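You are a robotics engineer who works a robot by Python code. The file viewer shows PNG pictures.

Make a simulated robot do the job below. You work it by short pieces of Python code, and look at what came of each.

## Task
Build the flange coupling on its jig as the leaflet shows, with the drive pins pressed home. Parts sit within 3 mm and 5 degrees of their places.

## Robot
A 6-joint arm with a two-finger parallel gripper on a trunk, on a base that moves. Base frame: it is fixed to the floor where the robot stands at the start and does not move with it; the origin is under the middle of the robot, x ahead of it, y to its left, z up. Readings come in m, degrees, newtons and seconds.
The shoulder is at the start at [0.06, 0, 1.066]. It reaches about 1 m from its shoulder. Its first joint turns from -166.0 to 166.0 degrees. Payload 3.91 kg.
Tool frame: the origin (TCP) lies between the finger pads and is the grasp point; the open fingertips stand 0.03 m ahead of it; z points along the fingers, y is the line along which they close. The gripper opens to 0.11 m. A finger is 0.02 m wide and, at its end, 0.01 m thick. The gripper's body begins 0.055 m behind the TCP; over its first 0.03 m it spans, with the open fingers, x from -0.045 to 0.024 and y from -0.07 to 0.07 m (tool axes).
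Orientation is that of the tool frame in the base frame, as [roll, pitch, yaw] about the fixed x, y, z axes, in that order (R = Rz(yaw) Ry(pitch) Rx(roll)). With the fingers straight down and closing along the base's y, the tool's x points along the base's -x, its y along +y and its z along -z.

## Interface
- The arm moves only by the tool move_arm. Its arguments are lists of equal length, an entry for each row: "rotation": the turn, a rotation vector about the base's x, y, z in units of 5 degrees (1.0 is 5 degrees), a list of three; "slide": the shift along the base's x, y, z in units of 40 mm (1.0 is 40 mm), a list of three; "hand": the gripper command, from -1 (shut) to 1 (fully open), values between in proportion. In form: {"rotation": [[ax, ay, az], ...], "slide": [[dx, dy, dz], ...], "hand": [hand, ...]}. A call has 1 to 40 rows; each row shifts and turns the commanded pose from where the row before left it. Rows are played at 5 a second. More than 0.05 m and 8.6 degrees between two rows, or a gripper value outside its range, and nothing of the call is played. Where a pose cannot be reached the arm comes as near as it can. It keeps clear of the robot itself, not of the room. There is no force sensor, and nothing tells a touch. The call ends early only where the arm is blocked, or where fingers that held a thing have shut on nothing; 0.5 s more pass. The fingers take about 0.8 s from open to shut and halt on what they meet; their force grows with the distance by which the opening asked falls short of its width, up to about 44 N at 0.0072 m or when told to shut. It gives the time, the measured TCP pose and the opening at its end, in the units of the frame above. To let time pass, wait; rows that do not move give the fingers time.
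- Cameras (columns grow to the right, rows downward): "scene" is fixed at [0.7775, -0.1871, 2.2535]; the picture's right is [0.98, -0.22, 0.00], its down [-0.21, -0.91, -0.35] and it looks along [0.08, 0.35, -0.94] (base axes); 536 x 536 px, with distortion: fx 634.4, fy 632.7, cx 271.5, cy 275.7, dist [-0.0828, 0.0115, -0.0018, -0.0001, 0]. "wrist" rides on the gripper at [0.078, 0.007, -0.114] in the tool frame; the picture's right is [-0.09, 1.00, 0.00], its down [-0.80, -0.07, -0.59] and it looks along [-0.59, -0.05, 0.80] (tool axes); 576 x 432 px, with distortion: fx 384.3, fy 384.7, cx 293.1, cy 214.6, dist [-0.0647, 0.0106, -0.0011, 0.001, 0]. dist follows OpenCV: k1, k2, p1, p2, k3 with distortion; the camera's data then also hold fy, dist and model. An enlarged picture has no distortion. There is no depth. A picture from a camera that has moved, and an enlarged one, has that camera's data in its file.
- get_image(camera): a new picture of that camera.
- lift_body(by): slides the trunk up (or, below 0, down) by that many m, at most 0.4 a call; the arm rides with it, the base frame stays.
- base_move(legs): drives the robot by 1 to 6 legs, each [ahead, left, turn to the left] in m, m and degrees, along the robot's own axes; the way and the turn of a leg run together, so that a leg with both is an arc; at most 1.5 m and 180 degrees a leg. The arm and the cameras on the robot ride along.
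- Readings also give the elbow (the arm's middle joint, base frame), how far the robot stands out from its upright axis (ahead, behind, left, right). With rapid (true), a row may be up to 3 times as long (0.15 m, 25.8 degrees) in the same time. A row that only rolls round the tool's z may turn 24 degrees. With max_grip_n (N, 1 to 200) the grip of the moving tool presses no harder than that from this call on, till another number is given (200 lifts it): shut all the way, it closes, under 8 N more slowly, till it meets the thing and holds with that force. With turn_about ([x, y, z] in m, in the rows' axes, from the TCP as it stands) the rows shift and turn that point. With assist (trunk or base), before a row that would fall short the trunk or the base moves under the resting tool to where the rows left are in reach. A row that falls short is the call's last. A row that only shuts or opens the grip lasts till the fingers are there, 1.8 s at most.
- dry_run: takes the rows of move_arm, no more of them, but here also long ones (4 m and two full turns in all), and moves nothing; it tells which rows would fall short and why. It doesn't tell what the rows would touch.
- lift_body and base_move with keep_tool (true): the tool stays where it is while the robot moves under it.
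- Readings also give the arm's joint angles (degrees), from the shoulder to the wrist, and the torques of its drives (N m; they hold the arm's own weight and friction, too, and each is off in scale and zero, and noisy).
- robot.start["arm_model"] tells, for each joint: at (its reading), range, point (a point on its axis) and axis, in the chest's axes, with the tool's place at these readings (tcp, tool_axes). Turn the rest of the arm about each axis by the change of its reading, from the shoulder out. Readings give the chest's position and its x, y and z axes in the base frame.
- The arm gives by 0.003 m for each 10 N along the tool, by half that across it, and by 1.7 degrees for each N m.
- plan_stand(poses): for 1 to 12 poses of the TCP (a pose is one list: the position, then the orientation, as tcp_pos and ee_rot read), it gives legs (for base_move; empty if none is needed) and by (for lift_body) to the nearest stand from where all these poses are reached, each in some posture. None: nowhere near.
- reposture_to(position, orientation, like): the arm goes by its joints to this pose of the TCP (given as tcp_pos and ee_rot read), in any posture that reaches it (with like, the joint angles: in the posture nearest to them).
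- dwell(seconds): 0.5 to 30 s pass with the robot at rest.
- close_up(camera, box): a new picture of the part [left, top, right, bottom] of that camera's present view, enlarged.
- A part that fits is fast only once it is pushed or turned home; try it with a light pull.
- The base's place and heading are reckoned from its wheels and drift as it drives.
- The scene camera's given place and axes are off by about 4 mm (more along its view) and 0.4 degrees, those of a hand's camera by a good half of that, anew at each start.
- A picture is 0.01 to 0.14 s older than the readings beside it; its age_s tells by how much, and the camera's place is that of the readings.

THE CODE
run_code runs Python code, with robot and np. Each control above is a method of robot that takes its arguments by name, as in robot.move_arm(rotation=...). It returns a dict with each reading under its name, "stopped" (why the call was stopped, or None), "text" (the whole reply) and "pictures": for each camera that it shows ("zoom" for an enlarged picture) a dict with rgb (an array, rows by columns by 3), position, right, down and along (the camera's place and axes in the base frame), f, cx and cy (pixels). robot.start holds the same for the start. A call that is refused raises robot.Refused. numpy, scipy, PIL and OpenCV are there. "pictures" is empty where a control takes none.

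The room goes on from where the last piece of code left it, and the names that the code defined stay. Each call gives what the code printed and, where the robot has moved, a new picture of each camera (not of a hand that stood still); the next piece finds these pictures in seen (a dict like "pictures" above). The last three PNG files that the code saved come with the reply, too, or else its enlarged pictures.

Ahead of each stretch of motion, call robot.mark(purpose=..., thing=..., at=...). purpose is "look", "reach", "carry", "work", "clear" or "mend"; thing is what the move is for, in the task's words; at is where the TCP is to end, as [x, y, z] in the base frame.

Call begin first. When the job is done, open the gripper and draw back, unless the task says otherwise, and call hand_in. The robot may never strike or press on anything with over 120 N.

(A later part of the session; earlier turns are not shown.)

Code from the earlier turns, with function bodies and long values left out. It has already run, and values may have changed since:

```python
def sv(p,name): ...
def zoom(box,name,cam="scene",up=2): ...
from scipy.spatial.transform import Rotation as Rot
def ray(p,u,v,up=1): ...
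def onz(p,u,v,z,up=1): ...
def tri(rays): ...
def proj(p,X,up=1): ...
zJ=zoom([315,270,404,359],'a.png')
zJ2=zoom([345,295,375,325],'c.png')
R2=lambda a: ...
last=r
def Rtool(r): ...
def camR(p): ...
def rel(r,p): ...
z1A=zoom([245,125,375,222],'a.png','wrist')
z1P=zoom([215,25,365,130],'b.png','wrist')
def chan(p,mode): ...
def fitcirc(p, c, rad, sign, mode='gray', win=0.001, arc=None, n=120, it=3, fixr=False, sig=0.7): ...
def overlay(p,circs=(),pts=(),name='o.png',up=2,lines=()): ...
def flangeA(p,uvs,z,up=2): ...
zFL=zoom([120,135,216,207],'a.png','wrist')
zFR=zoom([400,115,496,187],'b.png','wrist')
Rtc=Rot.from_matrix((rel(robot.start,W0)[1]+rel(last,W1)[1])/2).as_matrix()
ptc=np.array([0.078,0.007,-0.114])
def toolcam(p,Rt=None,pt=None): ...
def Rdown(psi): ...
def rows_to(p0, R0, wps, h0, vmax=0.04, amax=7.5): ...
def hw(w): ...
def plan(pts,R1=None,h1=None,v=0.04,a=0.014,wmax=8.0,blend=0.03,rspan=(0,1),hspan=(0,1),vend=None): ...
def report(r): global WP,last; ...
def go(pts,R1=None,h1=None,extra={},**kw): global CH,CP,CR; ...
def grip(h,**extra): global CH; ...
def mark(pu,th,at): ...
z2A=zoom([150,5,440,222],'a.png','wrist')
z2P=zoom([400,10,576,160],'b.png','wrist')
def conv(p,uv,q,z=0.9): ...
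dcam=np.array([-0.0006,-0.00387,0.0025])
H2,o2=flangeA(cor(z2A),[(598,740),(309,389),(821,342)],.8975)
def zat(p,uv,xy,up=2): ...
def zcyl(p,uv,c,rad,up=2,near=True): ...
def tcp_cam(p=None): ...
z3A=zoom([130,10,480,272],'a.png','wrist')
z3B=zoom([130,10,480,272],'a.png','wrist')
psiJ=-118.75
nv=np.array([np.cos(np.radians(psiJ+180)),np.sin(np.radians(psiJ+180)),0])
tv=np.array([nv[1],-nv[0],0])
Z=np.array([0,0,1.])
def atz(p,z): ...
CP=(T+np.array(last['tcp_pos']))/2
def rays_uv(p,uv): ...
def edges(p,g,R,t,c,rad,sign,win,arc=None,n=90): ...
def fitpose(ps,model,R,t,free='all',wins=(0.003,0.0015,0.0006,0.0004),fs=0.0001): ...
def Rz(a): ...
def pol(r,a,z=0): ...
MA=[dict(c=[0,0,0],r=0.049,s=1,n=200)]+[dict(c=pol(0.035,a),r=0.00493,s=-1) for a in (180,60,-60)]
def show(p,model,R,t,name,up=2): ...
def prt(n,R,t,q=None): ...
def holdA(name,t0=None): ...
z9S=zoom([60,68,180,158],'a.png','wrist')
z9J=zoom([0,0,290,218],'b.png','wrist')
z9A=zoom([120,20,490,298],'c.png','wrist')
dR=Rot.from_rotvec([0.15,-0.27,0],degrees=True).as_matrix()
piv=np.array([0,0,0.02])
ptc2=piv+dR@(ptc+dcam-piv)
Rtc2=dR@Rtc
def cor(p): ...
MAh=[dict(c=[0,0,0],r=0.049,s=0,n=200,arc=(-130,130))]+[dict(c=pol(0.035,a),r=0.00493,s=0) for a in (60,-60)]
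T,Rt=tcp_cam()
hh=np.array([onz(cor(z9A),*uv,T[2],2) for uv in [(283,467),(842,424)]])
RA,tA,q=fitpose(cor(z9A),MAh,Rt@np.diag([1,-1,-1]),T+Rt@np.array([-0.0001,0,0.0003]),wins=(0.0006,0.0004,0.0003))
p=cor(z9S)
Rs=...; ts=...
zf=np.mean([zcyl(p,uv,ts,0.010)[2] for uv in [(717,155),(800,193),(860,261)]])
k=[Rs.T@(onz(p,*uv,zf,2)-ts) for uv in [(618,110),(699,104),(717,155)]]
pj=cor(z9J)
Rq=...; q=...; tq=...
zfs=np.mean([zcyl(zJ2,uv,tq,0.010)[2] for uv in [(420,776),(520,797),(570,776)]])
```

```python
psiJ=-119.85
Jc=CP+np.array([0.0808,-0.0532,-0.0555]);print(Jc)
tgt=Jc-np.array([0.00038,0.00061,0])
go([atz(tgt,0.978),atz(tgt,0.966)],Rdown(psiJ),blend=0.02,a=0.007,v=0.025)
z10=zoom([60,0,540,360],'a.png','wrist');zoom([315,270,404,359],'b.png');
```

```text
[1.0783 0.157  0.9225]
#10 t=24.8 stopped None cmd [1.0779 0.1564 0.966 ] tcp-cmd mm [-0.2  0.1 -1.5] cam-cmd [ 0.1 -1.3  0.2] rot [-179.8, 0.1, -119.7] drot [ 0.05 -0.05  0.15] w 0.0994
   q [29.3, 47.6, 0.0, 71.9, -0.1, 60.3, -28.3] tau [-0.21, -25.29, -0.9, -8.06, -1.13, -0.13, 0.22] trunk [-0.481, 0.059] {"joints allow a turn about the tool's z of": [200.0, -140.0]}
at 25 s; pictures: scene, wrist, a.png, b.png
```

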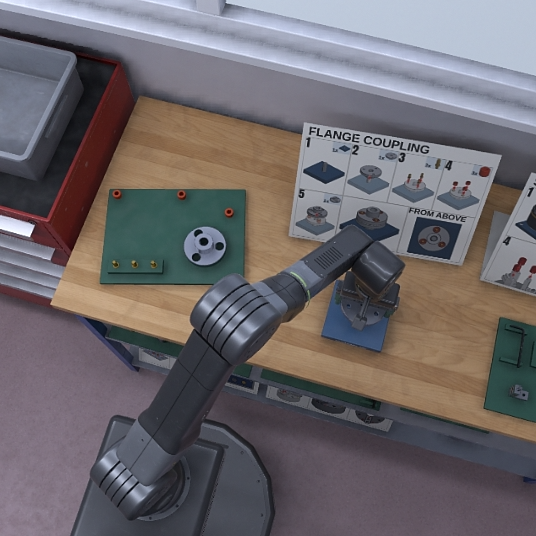

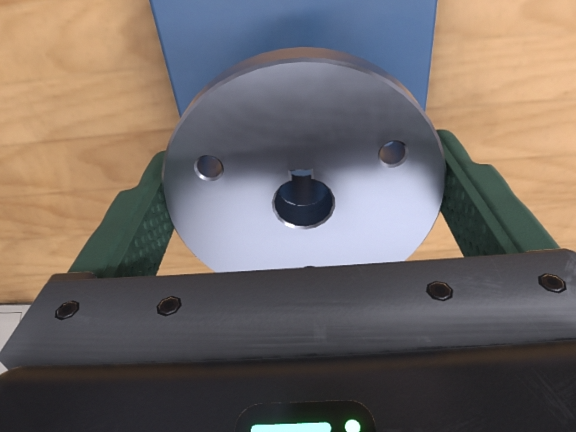

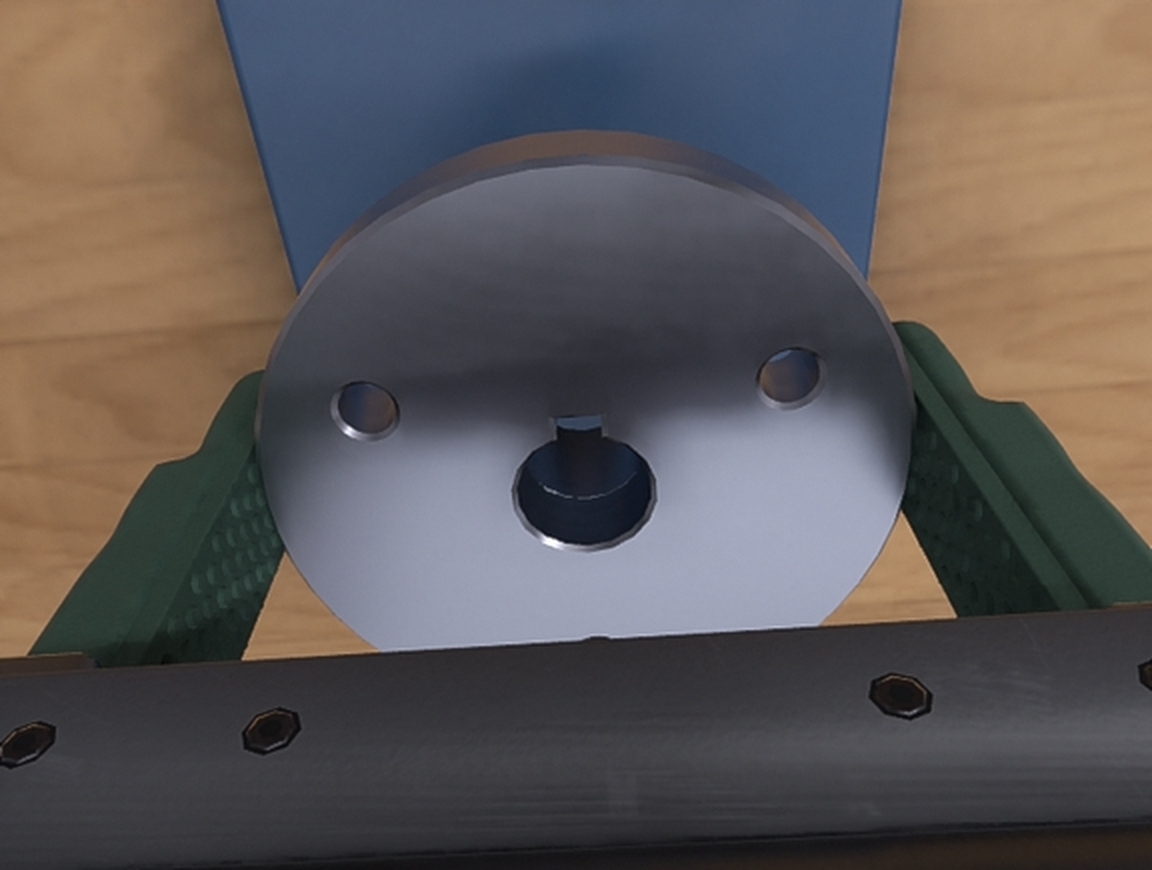

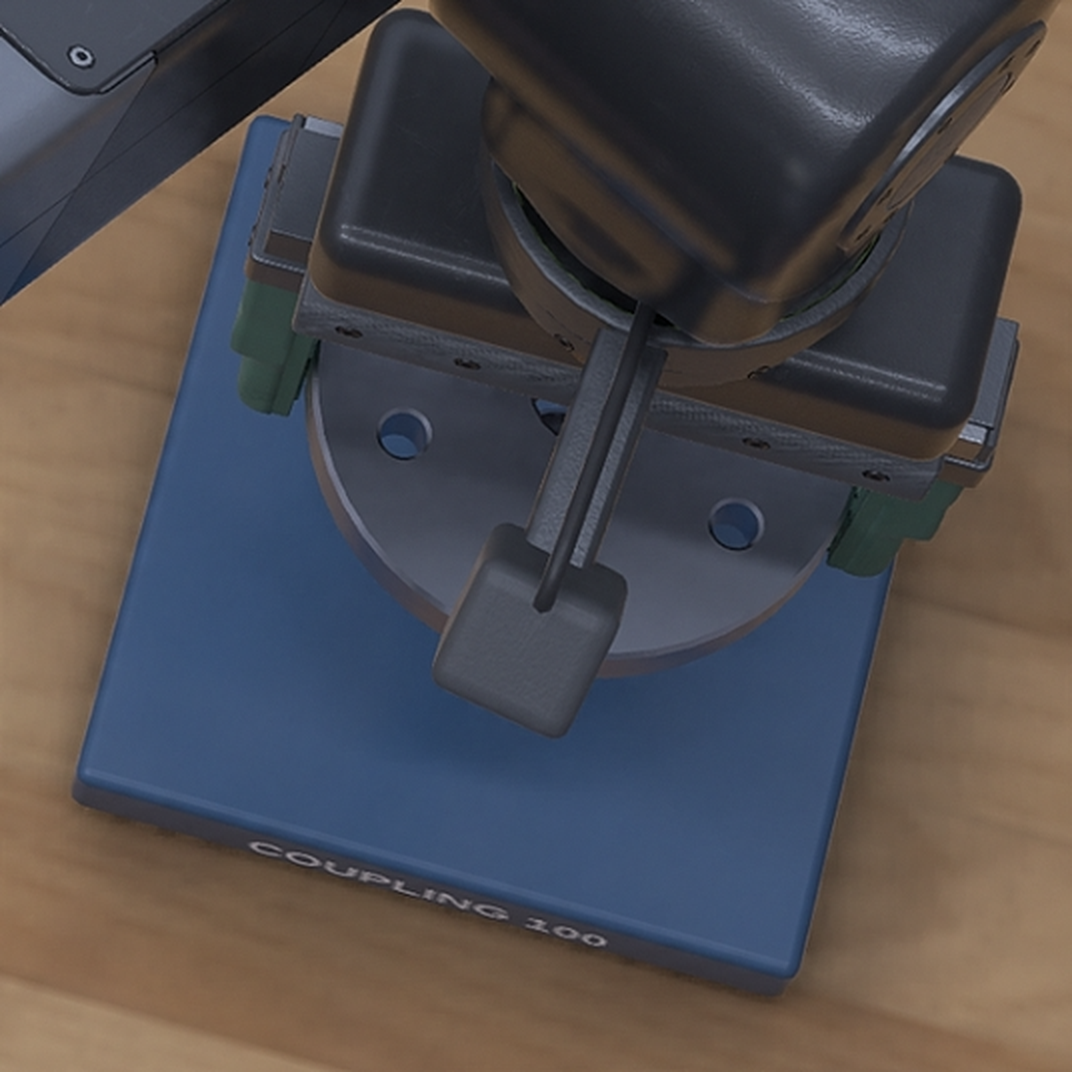

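```python
T,Rt=tcp_cam();p=cor(z10)
for uv in [(217,0),(298,290),(902,0),(867,275)]: print(Rz(psiJ).T@(onz(p,*uv,T[2]-0.0962,2)-T)*1e3)
zz=robot.close_up(camera='scene',box=[315,270,404,359])['pictures']['zoom']
hh=np.array([fitcirc(zz,onz(zz,*uv,tq[2]+0.0435,2),0.0049,1 if 0 else -1,win=0.0004,fixr=True)[0] for uv in [(404,434),(736,524)]]);h0=np.array([onz(zz,*uv,tq[2]+0.0435,2) for uv in [(404,434),(736,524)]])
print((h0-tq)@Rz(-118.8)*1e3)
```

```text
[ 60.689  69.004 -96.2  ]
[ -1.3719  68.7362 -96.2   ]
[ 49.0311 -69.9146 -96.2   ]
[ -9.0652 -69.9676 -96.2   ]
[[ 19.1611 -29.5483  43.5   ]
 [ 19.1903  30.8329  43.5   ]]
at 25 s; pictures: 070_zoom.png
```

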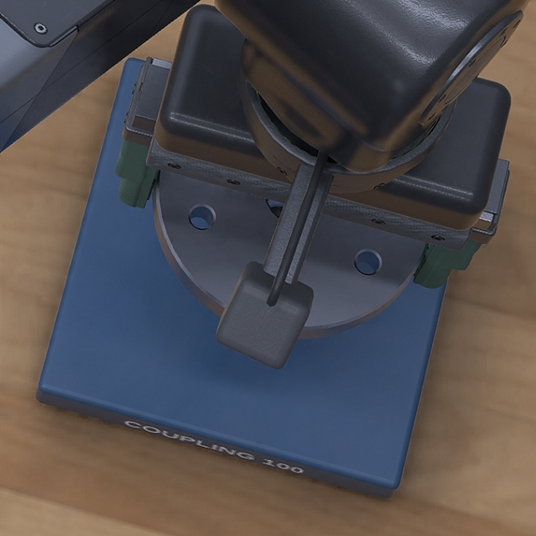

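```python
tgt=CP+0.001*nv-0.0006*tv
go([atz(tgt,0.963),atz(tgt,0.950)],blend=0.002,a=0.003,v=0.005)
z11=zoom([60,0,540,360],'a.png','wrist');zoom([315,270,404,359],'b.png');
```

```text
#11 t=26.1 stopped None cmd [1.0779 0.1576 0.95  ] tcp-cmd mm [-0.9  0.3 -0.2] cam-cmd [-0.5 -1.9  0.3] rot [-179.9, 0.0, -119.7] drot [-0.13  0.09  0.12] w 0.0994
   q [29.2, 49.0, 0.0, 72.2, -0.1, 58.7, -28.2] tau [-0.82, -24.96, -1.0, -9.19, -0.9, -0.45, 0.26] trunk [-0.481, 0.059] {"joints allow a turn about the tool's z of": [200.0, -140.0]}
at 26 s; pictures: scene, wrist, a.png, b.png
```

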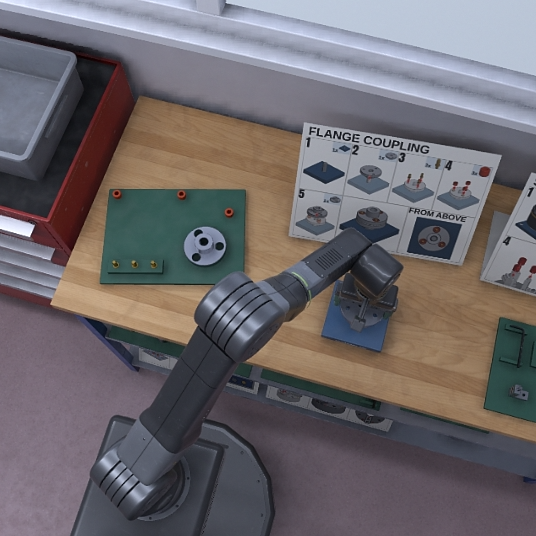

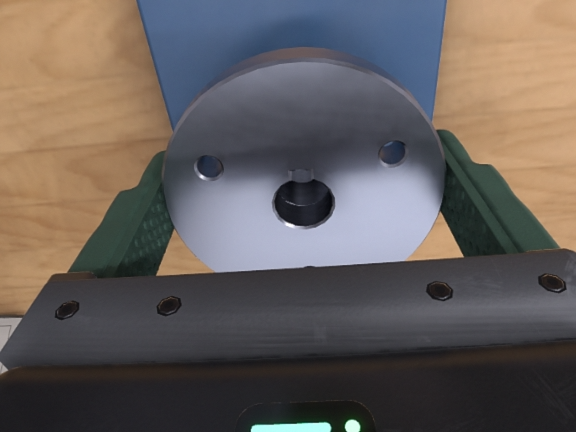

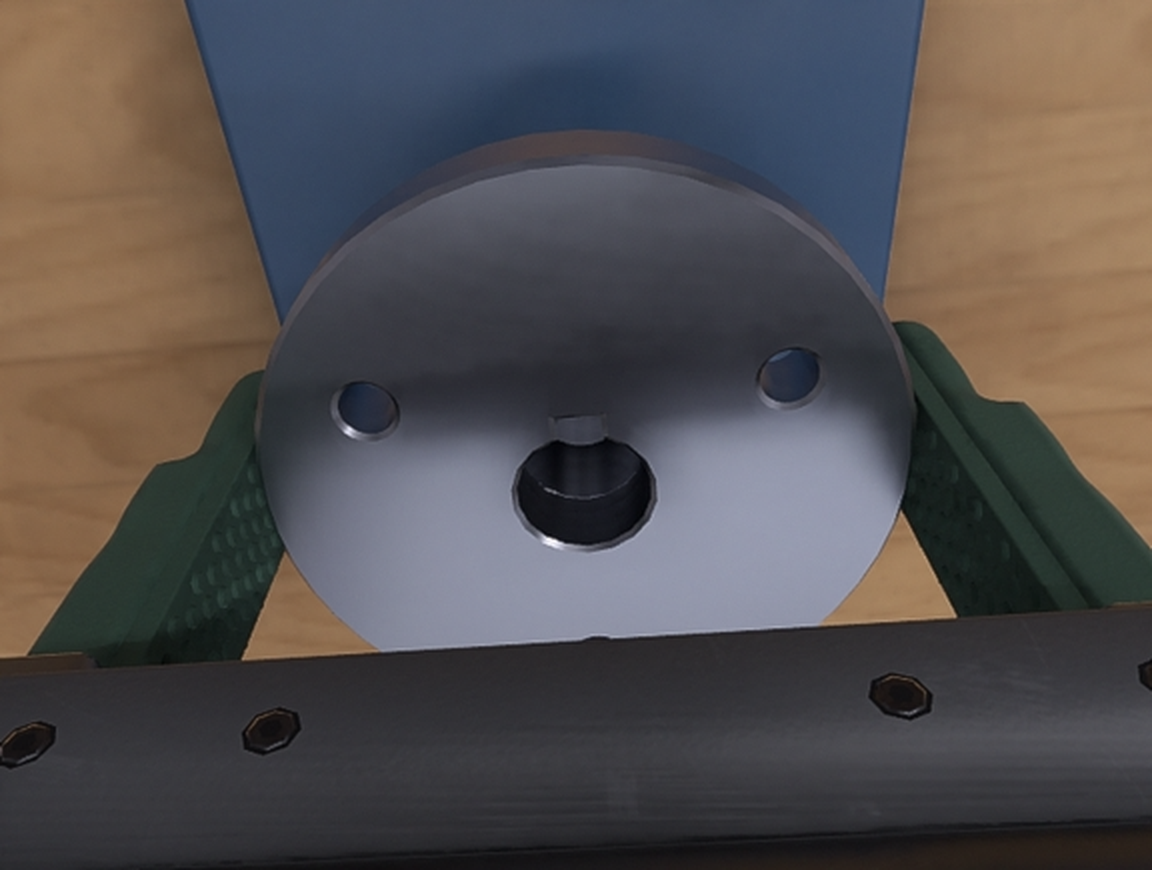

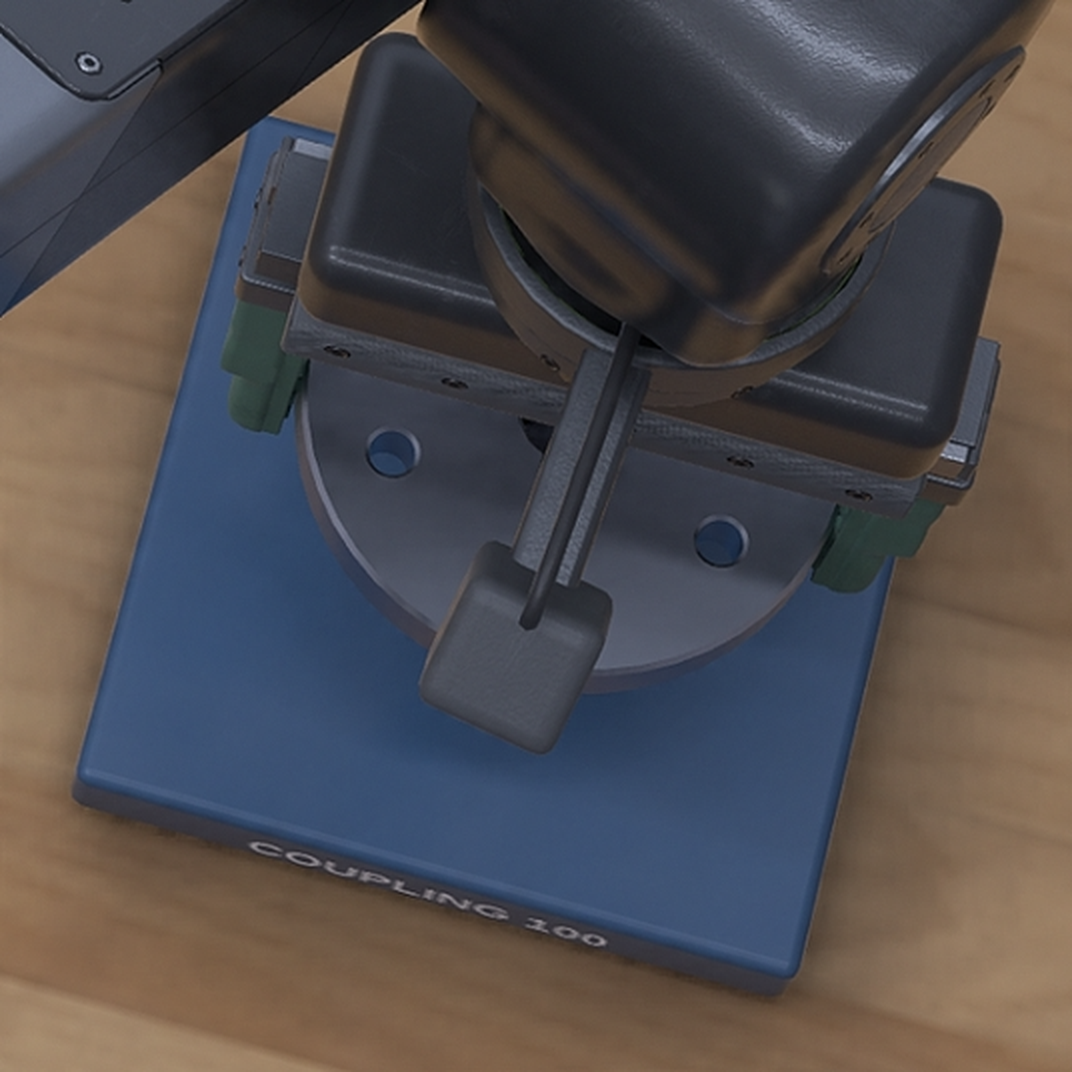

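```python
tgt=CP-0.0003*nv
go([atz(tgt,0.9065)],a=0.004,v=0.007)
z12=zoom([120,20,490,298],'a.png','wrist');zoom([315,270,404,359],'b.png');
T,Rt=tcp_cam()
RA,tA,q=fitpose(cor(z12),MAh,Rt@np.diag([1,-1,-1]),T+Rt@np.array([-0.0007,0,0.0001]),wins=(0.0006,0.0004,0.0003));prt('A',RA,tA,q)
MS=[dict(c=[0,0,0],r=0.008,s=0,mode='gray',n=120)]
Rs,ts,q=fitpose(cor(z12),MS,RA,tA+Z*0.014,'pos',wins=(0.001,0.0005,0.0003));prt('shaft',Rs,ts,q)
show(cor(z12),MAh+[dict(c=RA.T@(ts-tA),r=0.008)],RA,tA,'a.png')
```

```text
#12 t=28.0 stopped None cmd [1.0777 0.1573 0.9065] tcp-cmd mm [ 0.4 -0.4  3.2] cam-cmd [-0.2 -0.1  2.9] rot [-179.8, 0.2, -119.7] drot [ 0.1  -0.04  0.17] w 0.0994
   q [29.2, 52.7, 0.0, 73.2, 0.0, 53.9, -28.3] tau [-0.55, -21.88, -1.17, -6.87, -0.31, -1.26, 0.11] trunk [-0.481, 0.059] {"joints allow a turn about the tool's z of": [200.0, -140.0]}
A world [1.0779 0.1578 0.9094] rpy [   0.04    0.22 -119.65] | minus TCP mm [ 0.39  0.62 -0.05] tool mm [-0.73 -0.03  0.05] (0.036, 308)
shaft world [1.0777 0.1575 0.9232] rpy [   0.04    0.22 -119.65] | minus TCP mm [ 0.2   0.29 13.76] tool mm [ -0.37  -0.03 -13.76] (0.024, 113)
at 28 s; pictures: scene, wrist, b.png, a.png
```

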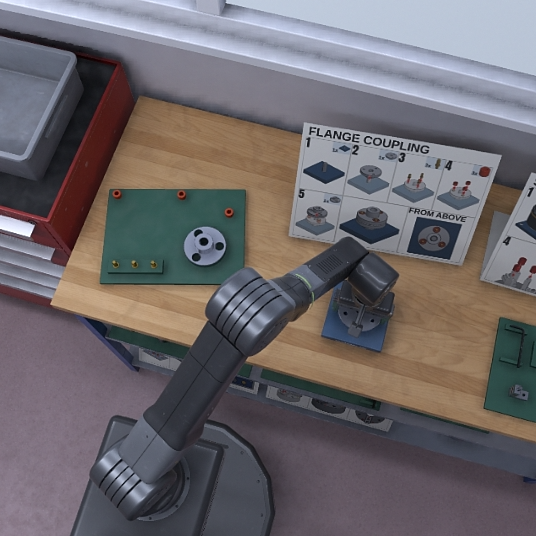

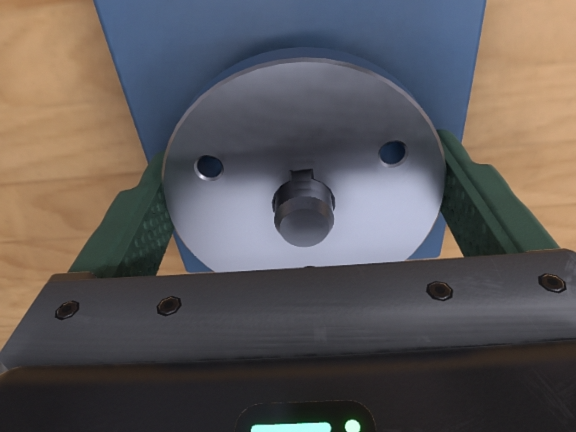

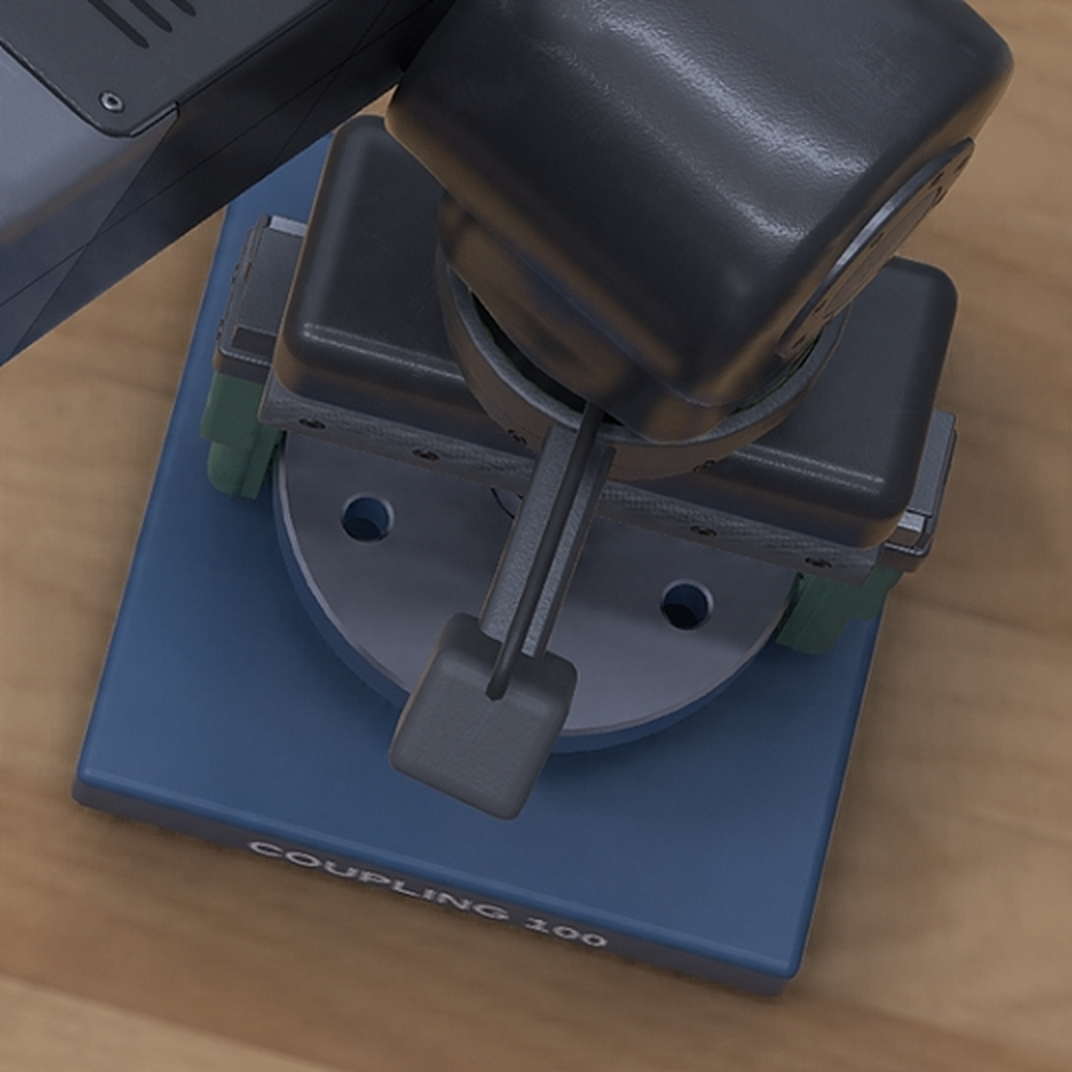

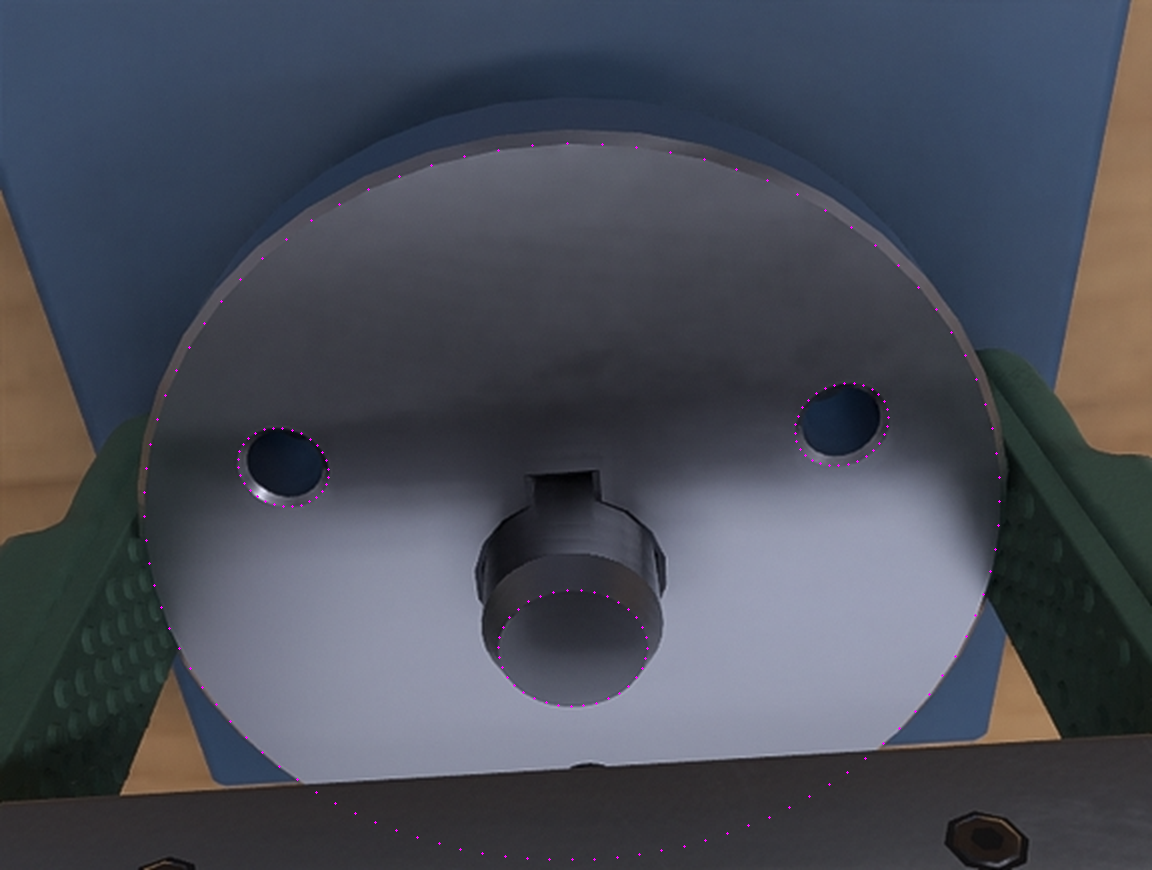

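```python
FA=np.array([1.0779,0.1576,0.9093])
mark("clear","keyed flange",atz(CP,0.975))
r=robot.move_arm(rotation=[[0,0,0]]*2,slide=[[0,0,0.0025/0.04],[0,0,0]],hand=[-1,1]);CP=CP+0.0025*Z;CH=1.;report(r)
P3=np.array([0.6448,0.381,0.8955]);P2=np.array([0.6012,0.3919,0.8955]);P1=2*P2-P3
if last['grip_width']>0.107:
    mark("reach","drive pin",atz(P3,0.907))
    go([atz(CP,0.985),atz(P3+0.05*tv,0.975),atz(P3,0.938)],h1=hw(0.03),hspan=(0.2,0.8),blend=0.03,a=0.012)
    zP=zoom([230,80,390,200],'a.png','wrist')
```

```text
#13 t=28.7 stopped None cmd [1.0777 0.1573 0.909 ] tcp-cmd mm [ 2.1 -0.8 -1.1] cam-cmd [ 1.2 -0.5 -0.6] rot [-180.0, 0.1, -119.6] drot [0.05 0.05 0.21] w 0.1099
   q [29.3, 52.7, 0.0, 73.3, 0.0, 53.9, -28.4] tau [0.99, -24.0, -1.27, -6.54, -0.69, -0.16, 0.2] trunk [-0.481, 0.059] {"joints allow a turn about the tool's z of": [200.0, -140.0]}
#14 t=33.1 stopped None cmd [0.6448 0.381  0.938 ] tcp-cmd mm [-1.1  2.6 -0.8] cam-cmd [ 0.8  1.4 -0.4] rot [-179.7, 0.0, -119.8] drot [-0.15 -0.06  0.01] w 0.0298
   q [-25.9, 41.4, 0.0, 90.9, -0.3, 47.8, 27.2] tau [0.25, -19.64, -1.17, -5.95, -0.57, -0.15, 0.12] trunk [-0.481, 0.059] {"joints allow a turn about the tool's z of": [140.0, -200.0]}
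at 33 s; pictures: scene, wrist, a.png
```

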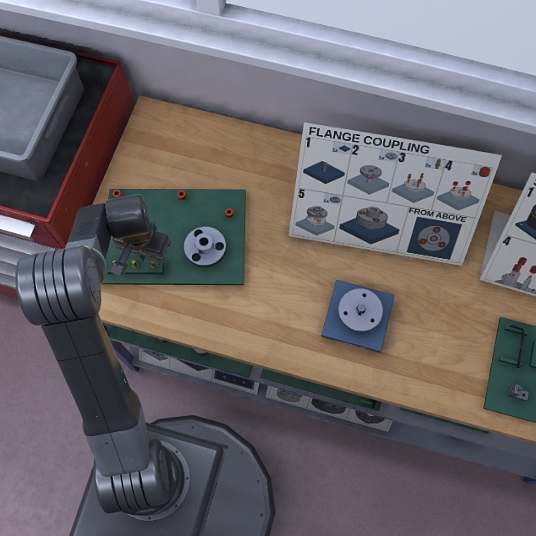

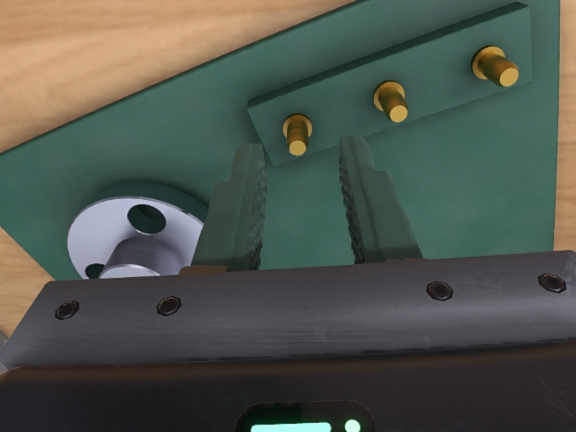

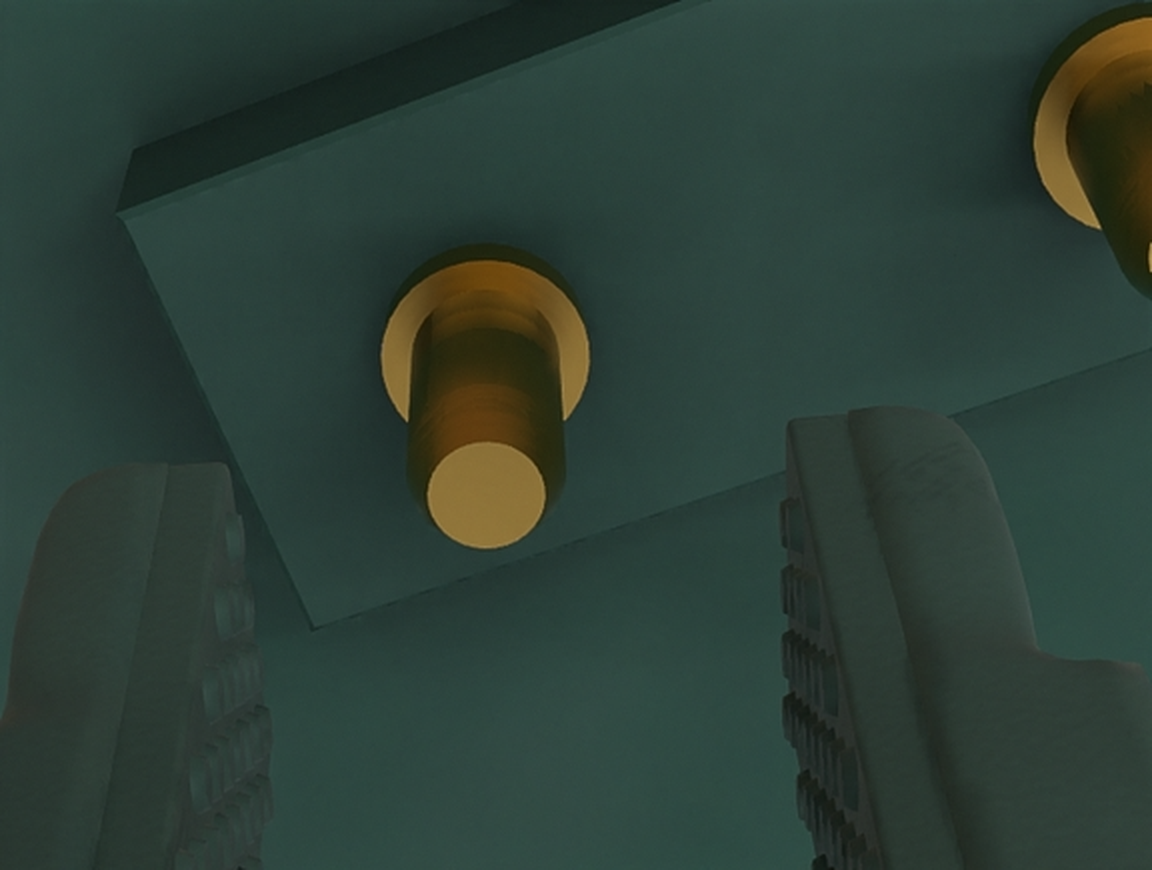

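```python
def tcam(p): return toolcam(p,Rtc2,ptc2)
print([onz(tcam(zP),*uv,0.03,2) for uv in [(229,463),(788,420)]],onz(tcam(zFL),550,206,.03,2),onz(tcam(zFR),475,195,.03,2),onz(tcam(zFL),695,672,.03,2),onz(tcam(zFR),398,690,.03,2))
Xt=tri([ray(cor(z1P),219,633,2),ray(cor(z2P),645,220,2),ray(cor(zP),486,495,2)]);Xc=tri([ray(cor(z1P),237,572,2),ray(cor(z2P),538,165,2),ray(cor(zP),486,357,2)]);print(Xt,Xc)
for p,a,b,arc in [(z2P,(645,220),(538,165),(-50,150)),(zP,(486,495),(486,357),(-230,-10))]:
    c=fitcirc(cor(p),onz(cor(p),*a,.8955,2),0.0035,1,mode='r');print(c)
    zc=zat(cor(p),b,c[0])[2];c2=fitcirc(cor(p),onz(cor(p),*b,zc,2),0.007,1,mode='r',arc=arc,win=0.0006);print(c2,zat(cor(p),proj(cor(p),c2[0],2)[0],c[0]))
p=cor(zP);print('pin foot',onz(p,486,291,c2[0][2],2)-c2[0],'collar bottom',zcyl(p,(486,244),c2[0],c2[1]))
T,Rt=tcp_cam();print(T)
```

```text
[array([ 0.0096, -0.0157,  0.03  ]), array([0.0096, 0.0158, 0.03  ])] [ 0.0097 -0.0557  0.03  ] [0.0096 0.0557 0.03  ] [-0.0098 -0.0559  0.03  ] [-0.0099  0.0556  0.03  ]
(array([0.6458, 0.3813, 0.8965]), [np.float64(0.0002724568926322492), np.float64(0.0008255075984568897), np.float64(0.0010870512150819539)]) (array([0.6458, 0.3812, 0.8762]), [np.float64(0.0003085720744904416), np.float64(0.000783979228183412), np.float64(0.001042975710593872)])
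(array([0.6447, 0.3814, 0.8955]), np.float64(0.0036469779478208943), np.float64(1.1598220193232605e-05), 120)
(array([0.6446, 0.3813, 0.8752]), np.float64(0.00705256632367677), np.float64(1.2828625410240407e-05), 120) [0.6447 0.3814 0.8755]
(array([0.647 , 0.3812, 0.8955]), np.float64(0.003638263946942256), np.float64(6.923143486491611e-07), 120)
(array([0.6471, 0.3813, 0.8751]), np.float64(0.0070639324850902225), np.float64(1.3110967968110385e-05), 120) [0.647  0.3812 0.8755]
pin foot [-0.0028 -0.004   0.    ] collar bottom [0.6431 0.3755 0.8724]
[0.6456 0.3824 0.9376]
at 33 s; pictures: none, as the robot has not moved
```

```python
def shifted(p,d): q=dict(p);q['position']=np.array(p['position'])+d;return q
A0=np.array([0.6358,0.4798,0.8977])
d1=A0-fitpose(cor(z1A),MA,Rz(-13),A0,'yaw')[1];d2=A0-fitpose(cor(z2A),MA,Rz(-13),A0,'yaw')[1];print(d1,d2)
p1=shifted(cor(z1P),d1);p2=shifted(cor(z2P),d2)
def cray(p,c): d=c-p['position'];return p['position'],d/np.linalg.norm(d)
res={}
for nm,a,b,z,r0,arcs in [('top',(219,633),(645,220),.8955,.0036,(None,None)),('col',(237,572),(538,165),.8752,.007,((-260,-30),(-50,150)))]:
    for it in range(2):
        c1=fitcirc(p1,onz(p1,*a,z,2),r0,1,mode='r',arc=arcs[0],win=.0006);c2=fitcirc(p2,onz(p2,*b,z,2),r0,1,mode='r',arc=arcs[1],win=.0006)
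        X,e=tri([cray(p1,c1[0]),cray(p2,c2[0])]);z=X[2]
    print(nm,X,e,c1[1],c2[1]);res[nm]=X
PT=np.array([fitcirc(p1,onz(p1,*a,res['top'][2],2),.0036,1,mode='r')[0] for a in [(948,370),(574,506),(219,633)]]);print(PT,np.linalg.norm(np.diff(PT,axis=0),axis=1))
zP2=zoom([270,20,540,222],'a.png','wrist');p=cor(zP2)
Q=np.array([fitcirc(p,onz(cor(WP),*a,.8955),.0036,1,mode='r')[0] for a in [(509,76),(398.5,113.5),(297.5,148)]]);print(Q,np.linalg.norm(np.diff(Q,axis=0),axis=1))
```

```text
[-0.001  -0.0004 -0.    ] [ 0.0002 -0.0002  0.    ]
top [0.6449 0.3813 0.8956] [np.float64(3.6931383389633062e-06), np.float64(3.6931383389863764e-06)] 0.003643531529987782 0.0036441877687571666
col [0.645  0.3813 0.8757] [np.float64(1.4995890341901045e-05), np.float64(1.499589034200286e-05)] 0.007041803953332589 0.0070358834769781884
[[0.5575 0.4029 0.8956]
 [0.6012 0.3921 0.8956]
 [0.6449 0.3813 0.8956]] [0.045 0.045]
[[0.5595 0.4029 0.8955]
 [0.6033 0.392  0.8955]
 [0.6471 0.3811 0.8955]] [0.0451 0.0451]
at 33 s; pictures: a.png
```

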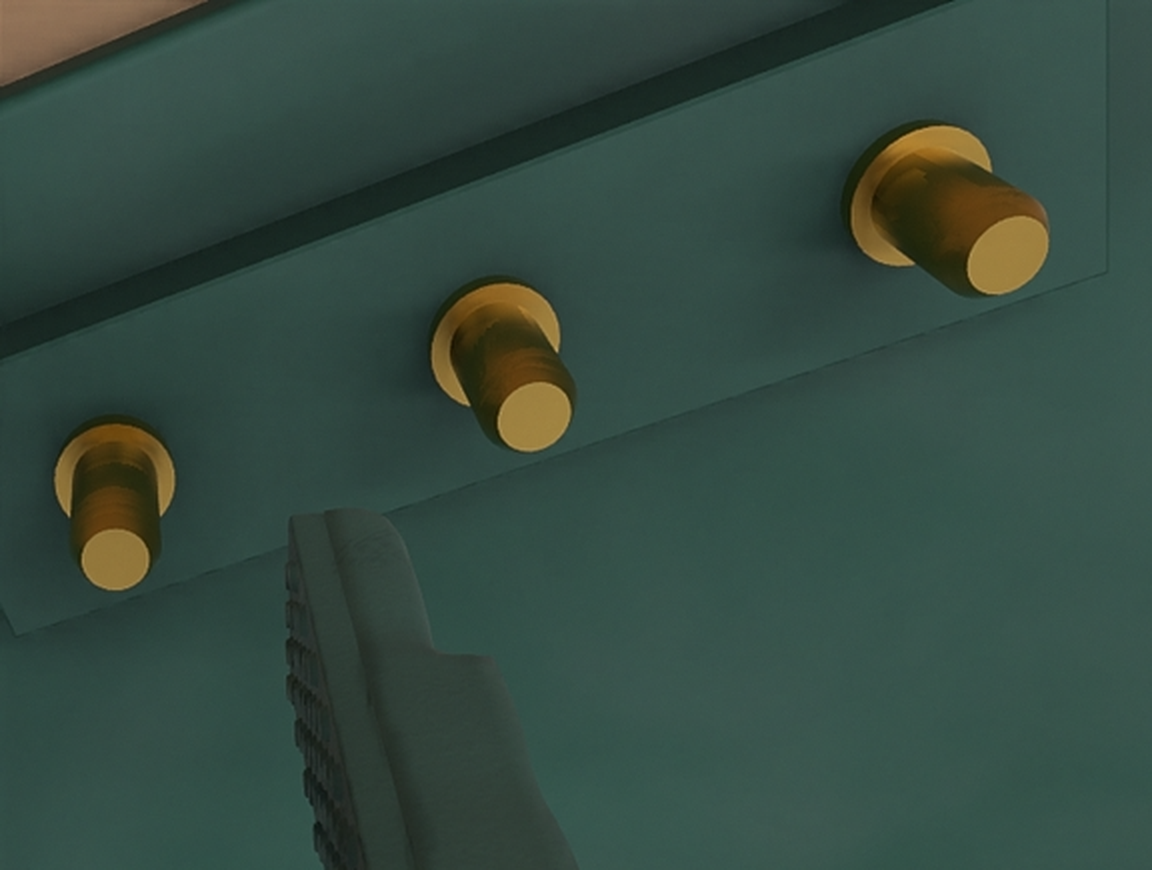

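```python
MP=[dict(c=[0,0,0],r=0.003644,s=1,mode='r',n=100),dict(c=[0,0,-0.020],r=0.00704,s=1,mode='r',n=80,arc=(-105,105))]
MPh=[dict(c=[0,0,0],r=0.003644,s=1,mode='r',n=100),dict(c=[0,0,-0.020],r=0.00704,s=1,mode='r',n=40,arc=(-28,28))]
def boxat(X,half=48):
    u,v=proj(cor(WP),X)[0];u=np.clip(u,half,576-half);v=np.clip(v,half*.75,432-half*.75);return [float(u-half),float(v-half*.75),float(u+half),float(v+half*.75)]
def seepin(rel,name='a.png',model=MP,free='pos',wins=(0.002,0.001,0.0004,0.0002)):
    T,Rt=tcp_cam();X=T+np.array(rel);p=zoom(boxat(X-0.01*Z),name,'wrist');psi=np.degrees(np.arctan2(Rt[1,0],Rt[0,0]))
    R,t,q=fitpose(cor(p),model[:1],Rz(psi),X,'xy',wins=wins[:2])
    R,t,q=fitpose(cor(p),model,R,t,free,wins=wins[1:]);prt('pin',R,t,q);show(cor(p),model,R,t,name);return R,t,p
go([CP+np.array([0.0011,-0.0013,-0.0304])],h1=hw(0.022),a=0.008,v=0.015)
seepin([0,0,-0.0114]);
```

```text
#15 t=34.4 stopped None cmd [0.6459 0.3797 0.9076] tcp-cmd mm [-1.  -0.3  0.2] cam-cmd [ 0.3 -0.3  0.7] rot [-179.7, -0.1, -119.8] drot [-0.34 -0.13  0.05] w 0.023
   q [-25.8, 44.4, 0.0, 92.1, -0.4, 43.8, 27.1] tau [-0.31, -19.56, -1.31, -5.28, -0.65, -0.1, 0.22] trunk [-0.481, 0.059] {"joints allow a turn about the tool's z of": [140.0, -200.0]}
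pin world [0.6465 0.3816 0.8963] rpy [   0.     0.  -119.8] | minus TCP mm [  0.32   2.13 -12.07] tool mm [-2.05  0.84 12.05] (0.011, 180)
at 34 s; pictures: scene, wrist, a.png
```

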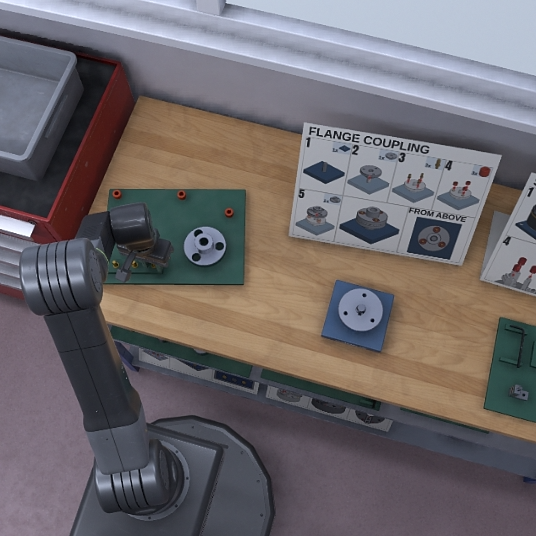

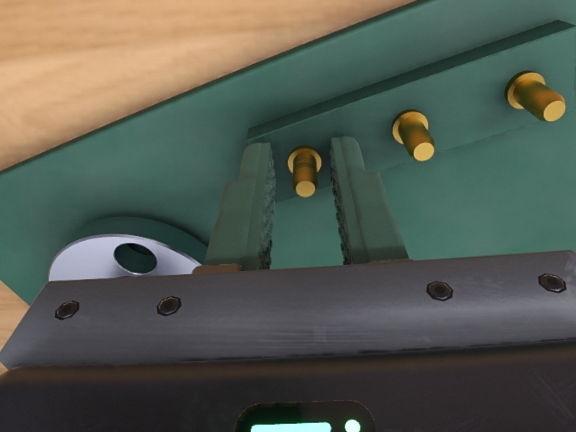

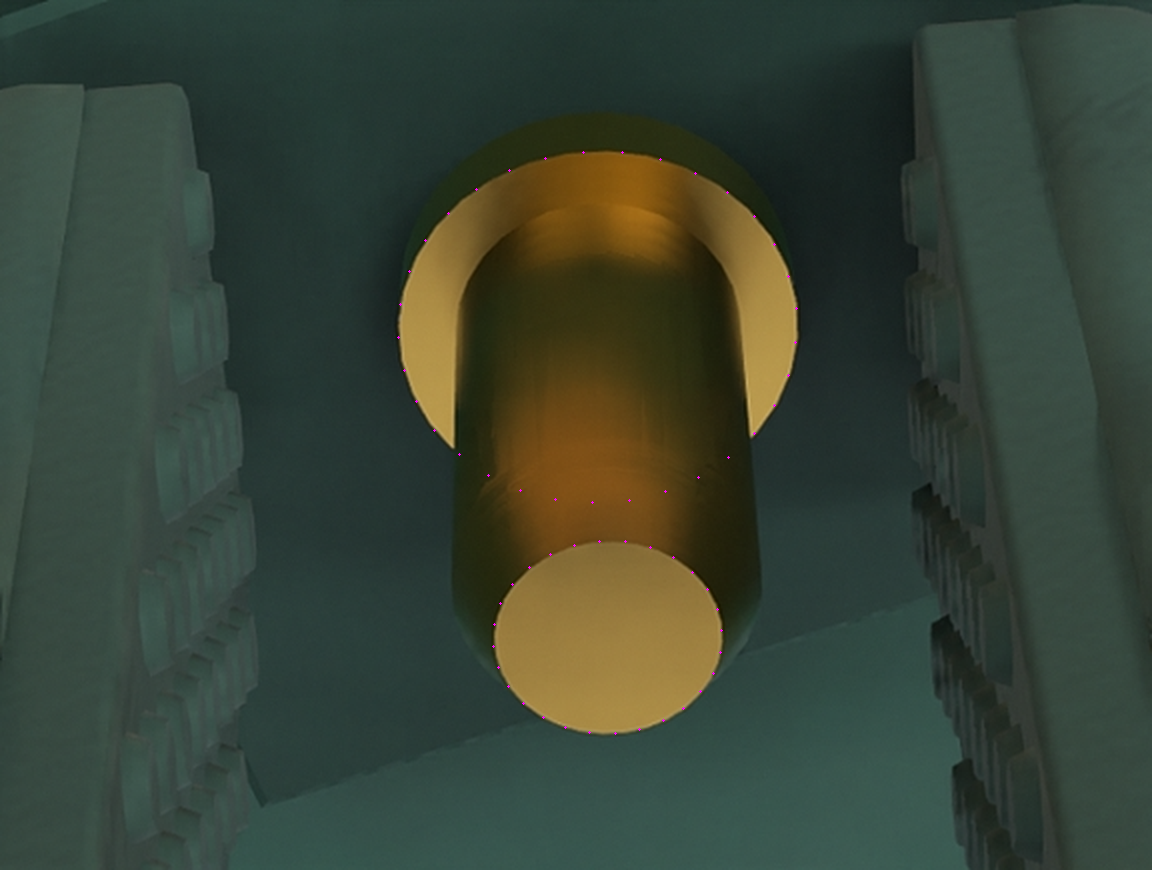

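```python
def closeat(d,h=-1,**extra):
    global CP,CH
    d=np.array(d,float)
    r=robot.move_arm(rotation=[[0,0,0]]*2,slide=[(d/0.04).tolist(),[0,0,0]],hand=[CH,h],**extra);CP=CP+d;CH=h;report(r)
closeat([0.0001,0.0014,-0.0007])
seepin([0,0,-0.0114],'a.png',MPh)
HO=[FA+pol(0.035,psiJ+0.2+a) for a in (180,60,-60)];print(HO)
mark("carry","drive pin",atz(HO[0],0.944))
go([CP+0.025*Z],a=0.005,v=0.01)
seepin([0,0,-0.0114],'b.png',MPh);
```

```text
#16 t=35.2 stopped None cmd [0.646  0.3811 0.9069] tcp-cmd mm [-1.  -0.6  0.5] cam-cmd [-1.2 -0.4  0.2] rot [-179.7, 0.3, -119.6] drot [ 0.11 -0.29  0.04] w 0.0084
   q [-25.8, 44.5, 0.0, 92.2, -0.5, 43.1, 27.3] tau [0.44, -20.09, -0.76, -5.66, -0.7, -0.05, 0.16] trunk [-0.481, 0.059] {"joints allow a turn about the tool's z of": [140.0, -200.0]}
pin world [0.6454 0.3815 0.896 ] rpy [   0.      0.   -119.82] | minus TCP mm [  0.57   0.83 -11.04] tool mm [-0.95 -0.05 11.04] (0.01, 140)
[array([1.0952, 0.188 , 0.9093]), array([1.0956, 0.1274, 0.9093]), array([1.0429, 0.1574, 0.9093])]
#17 t=36.3 stopped None cmd [0.646  0.3811 0.9319] tcp-cmd mm [-0.4  0.3 -2.1] cam-cmd [-0.9  0.5 -0.6] rot [-179.7, 0.3, -119.6] drot [ 0.18 -0.37  0.04] w 0.0085
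   q [-25.8, 41.7, 0.0, 91.6, -0.5, 46.5, 27.2] tau [-0.45, -19.52, -1.17, -6.18, -0.66, -0.03, 0.17] trunk [-0.481, 0.059] {"joints allow a turn about the tool's z of": [140.0, -200.0]}
pin world [0.6458 0.3825 0.92  ] rpy [   0.      0.   -119.82] | minus TCP mm [  0.66   0.97 -11.27] tool mm [-1.11 -0.05 11.28] (0.006, 134)
at 36 s; pictures: scene, wrist, a.png, b.png
```

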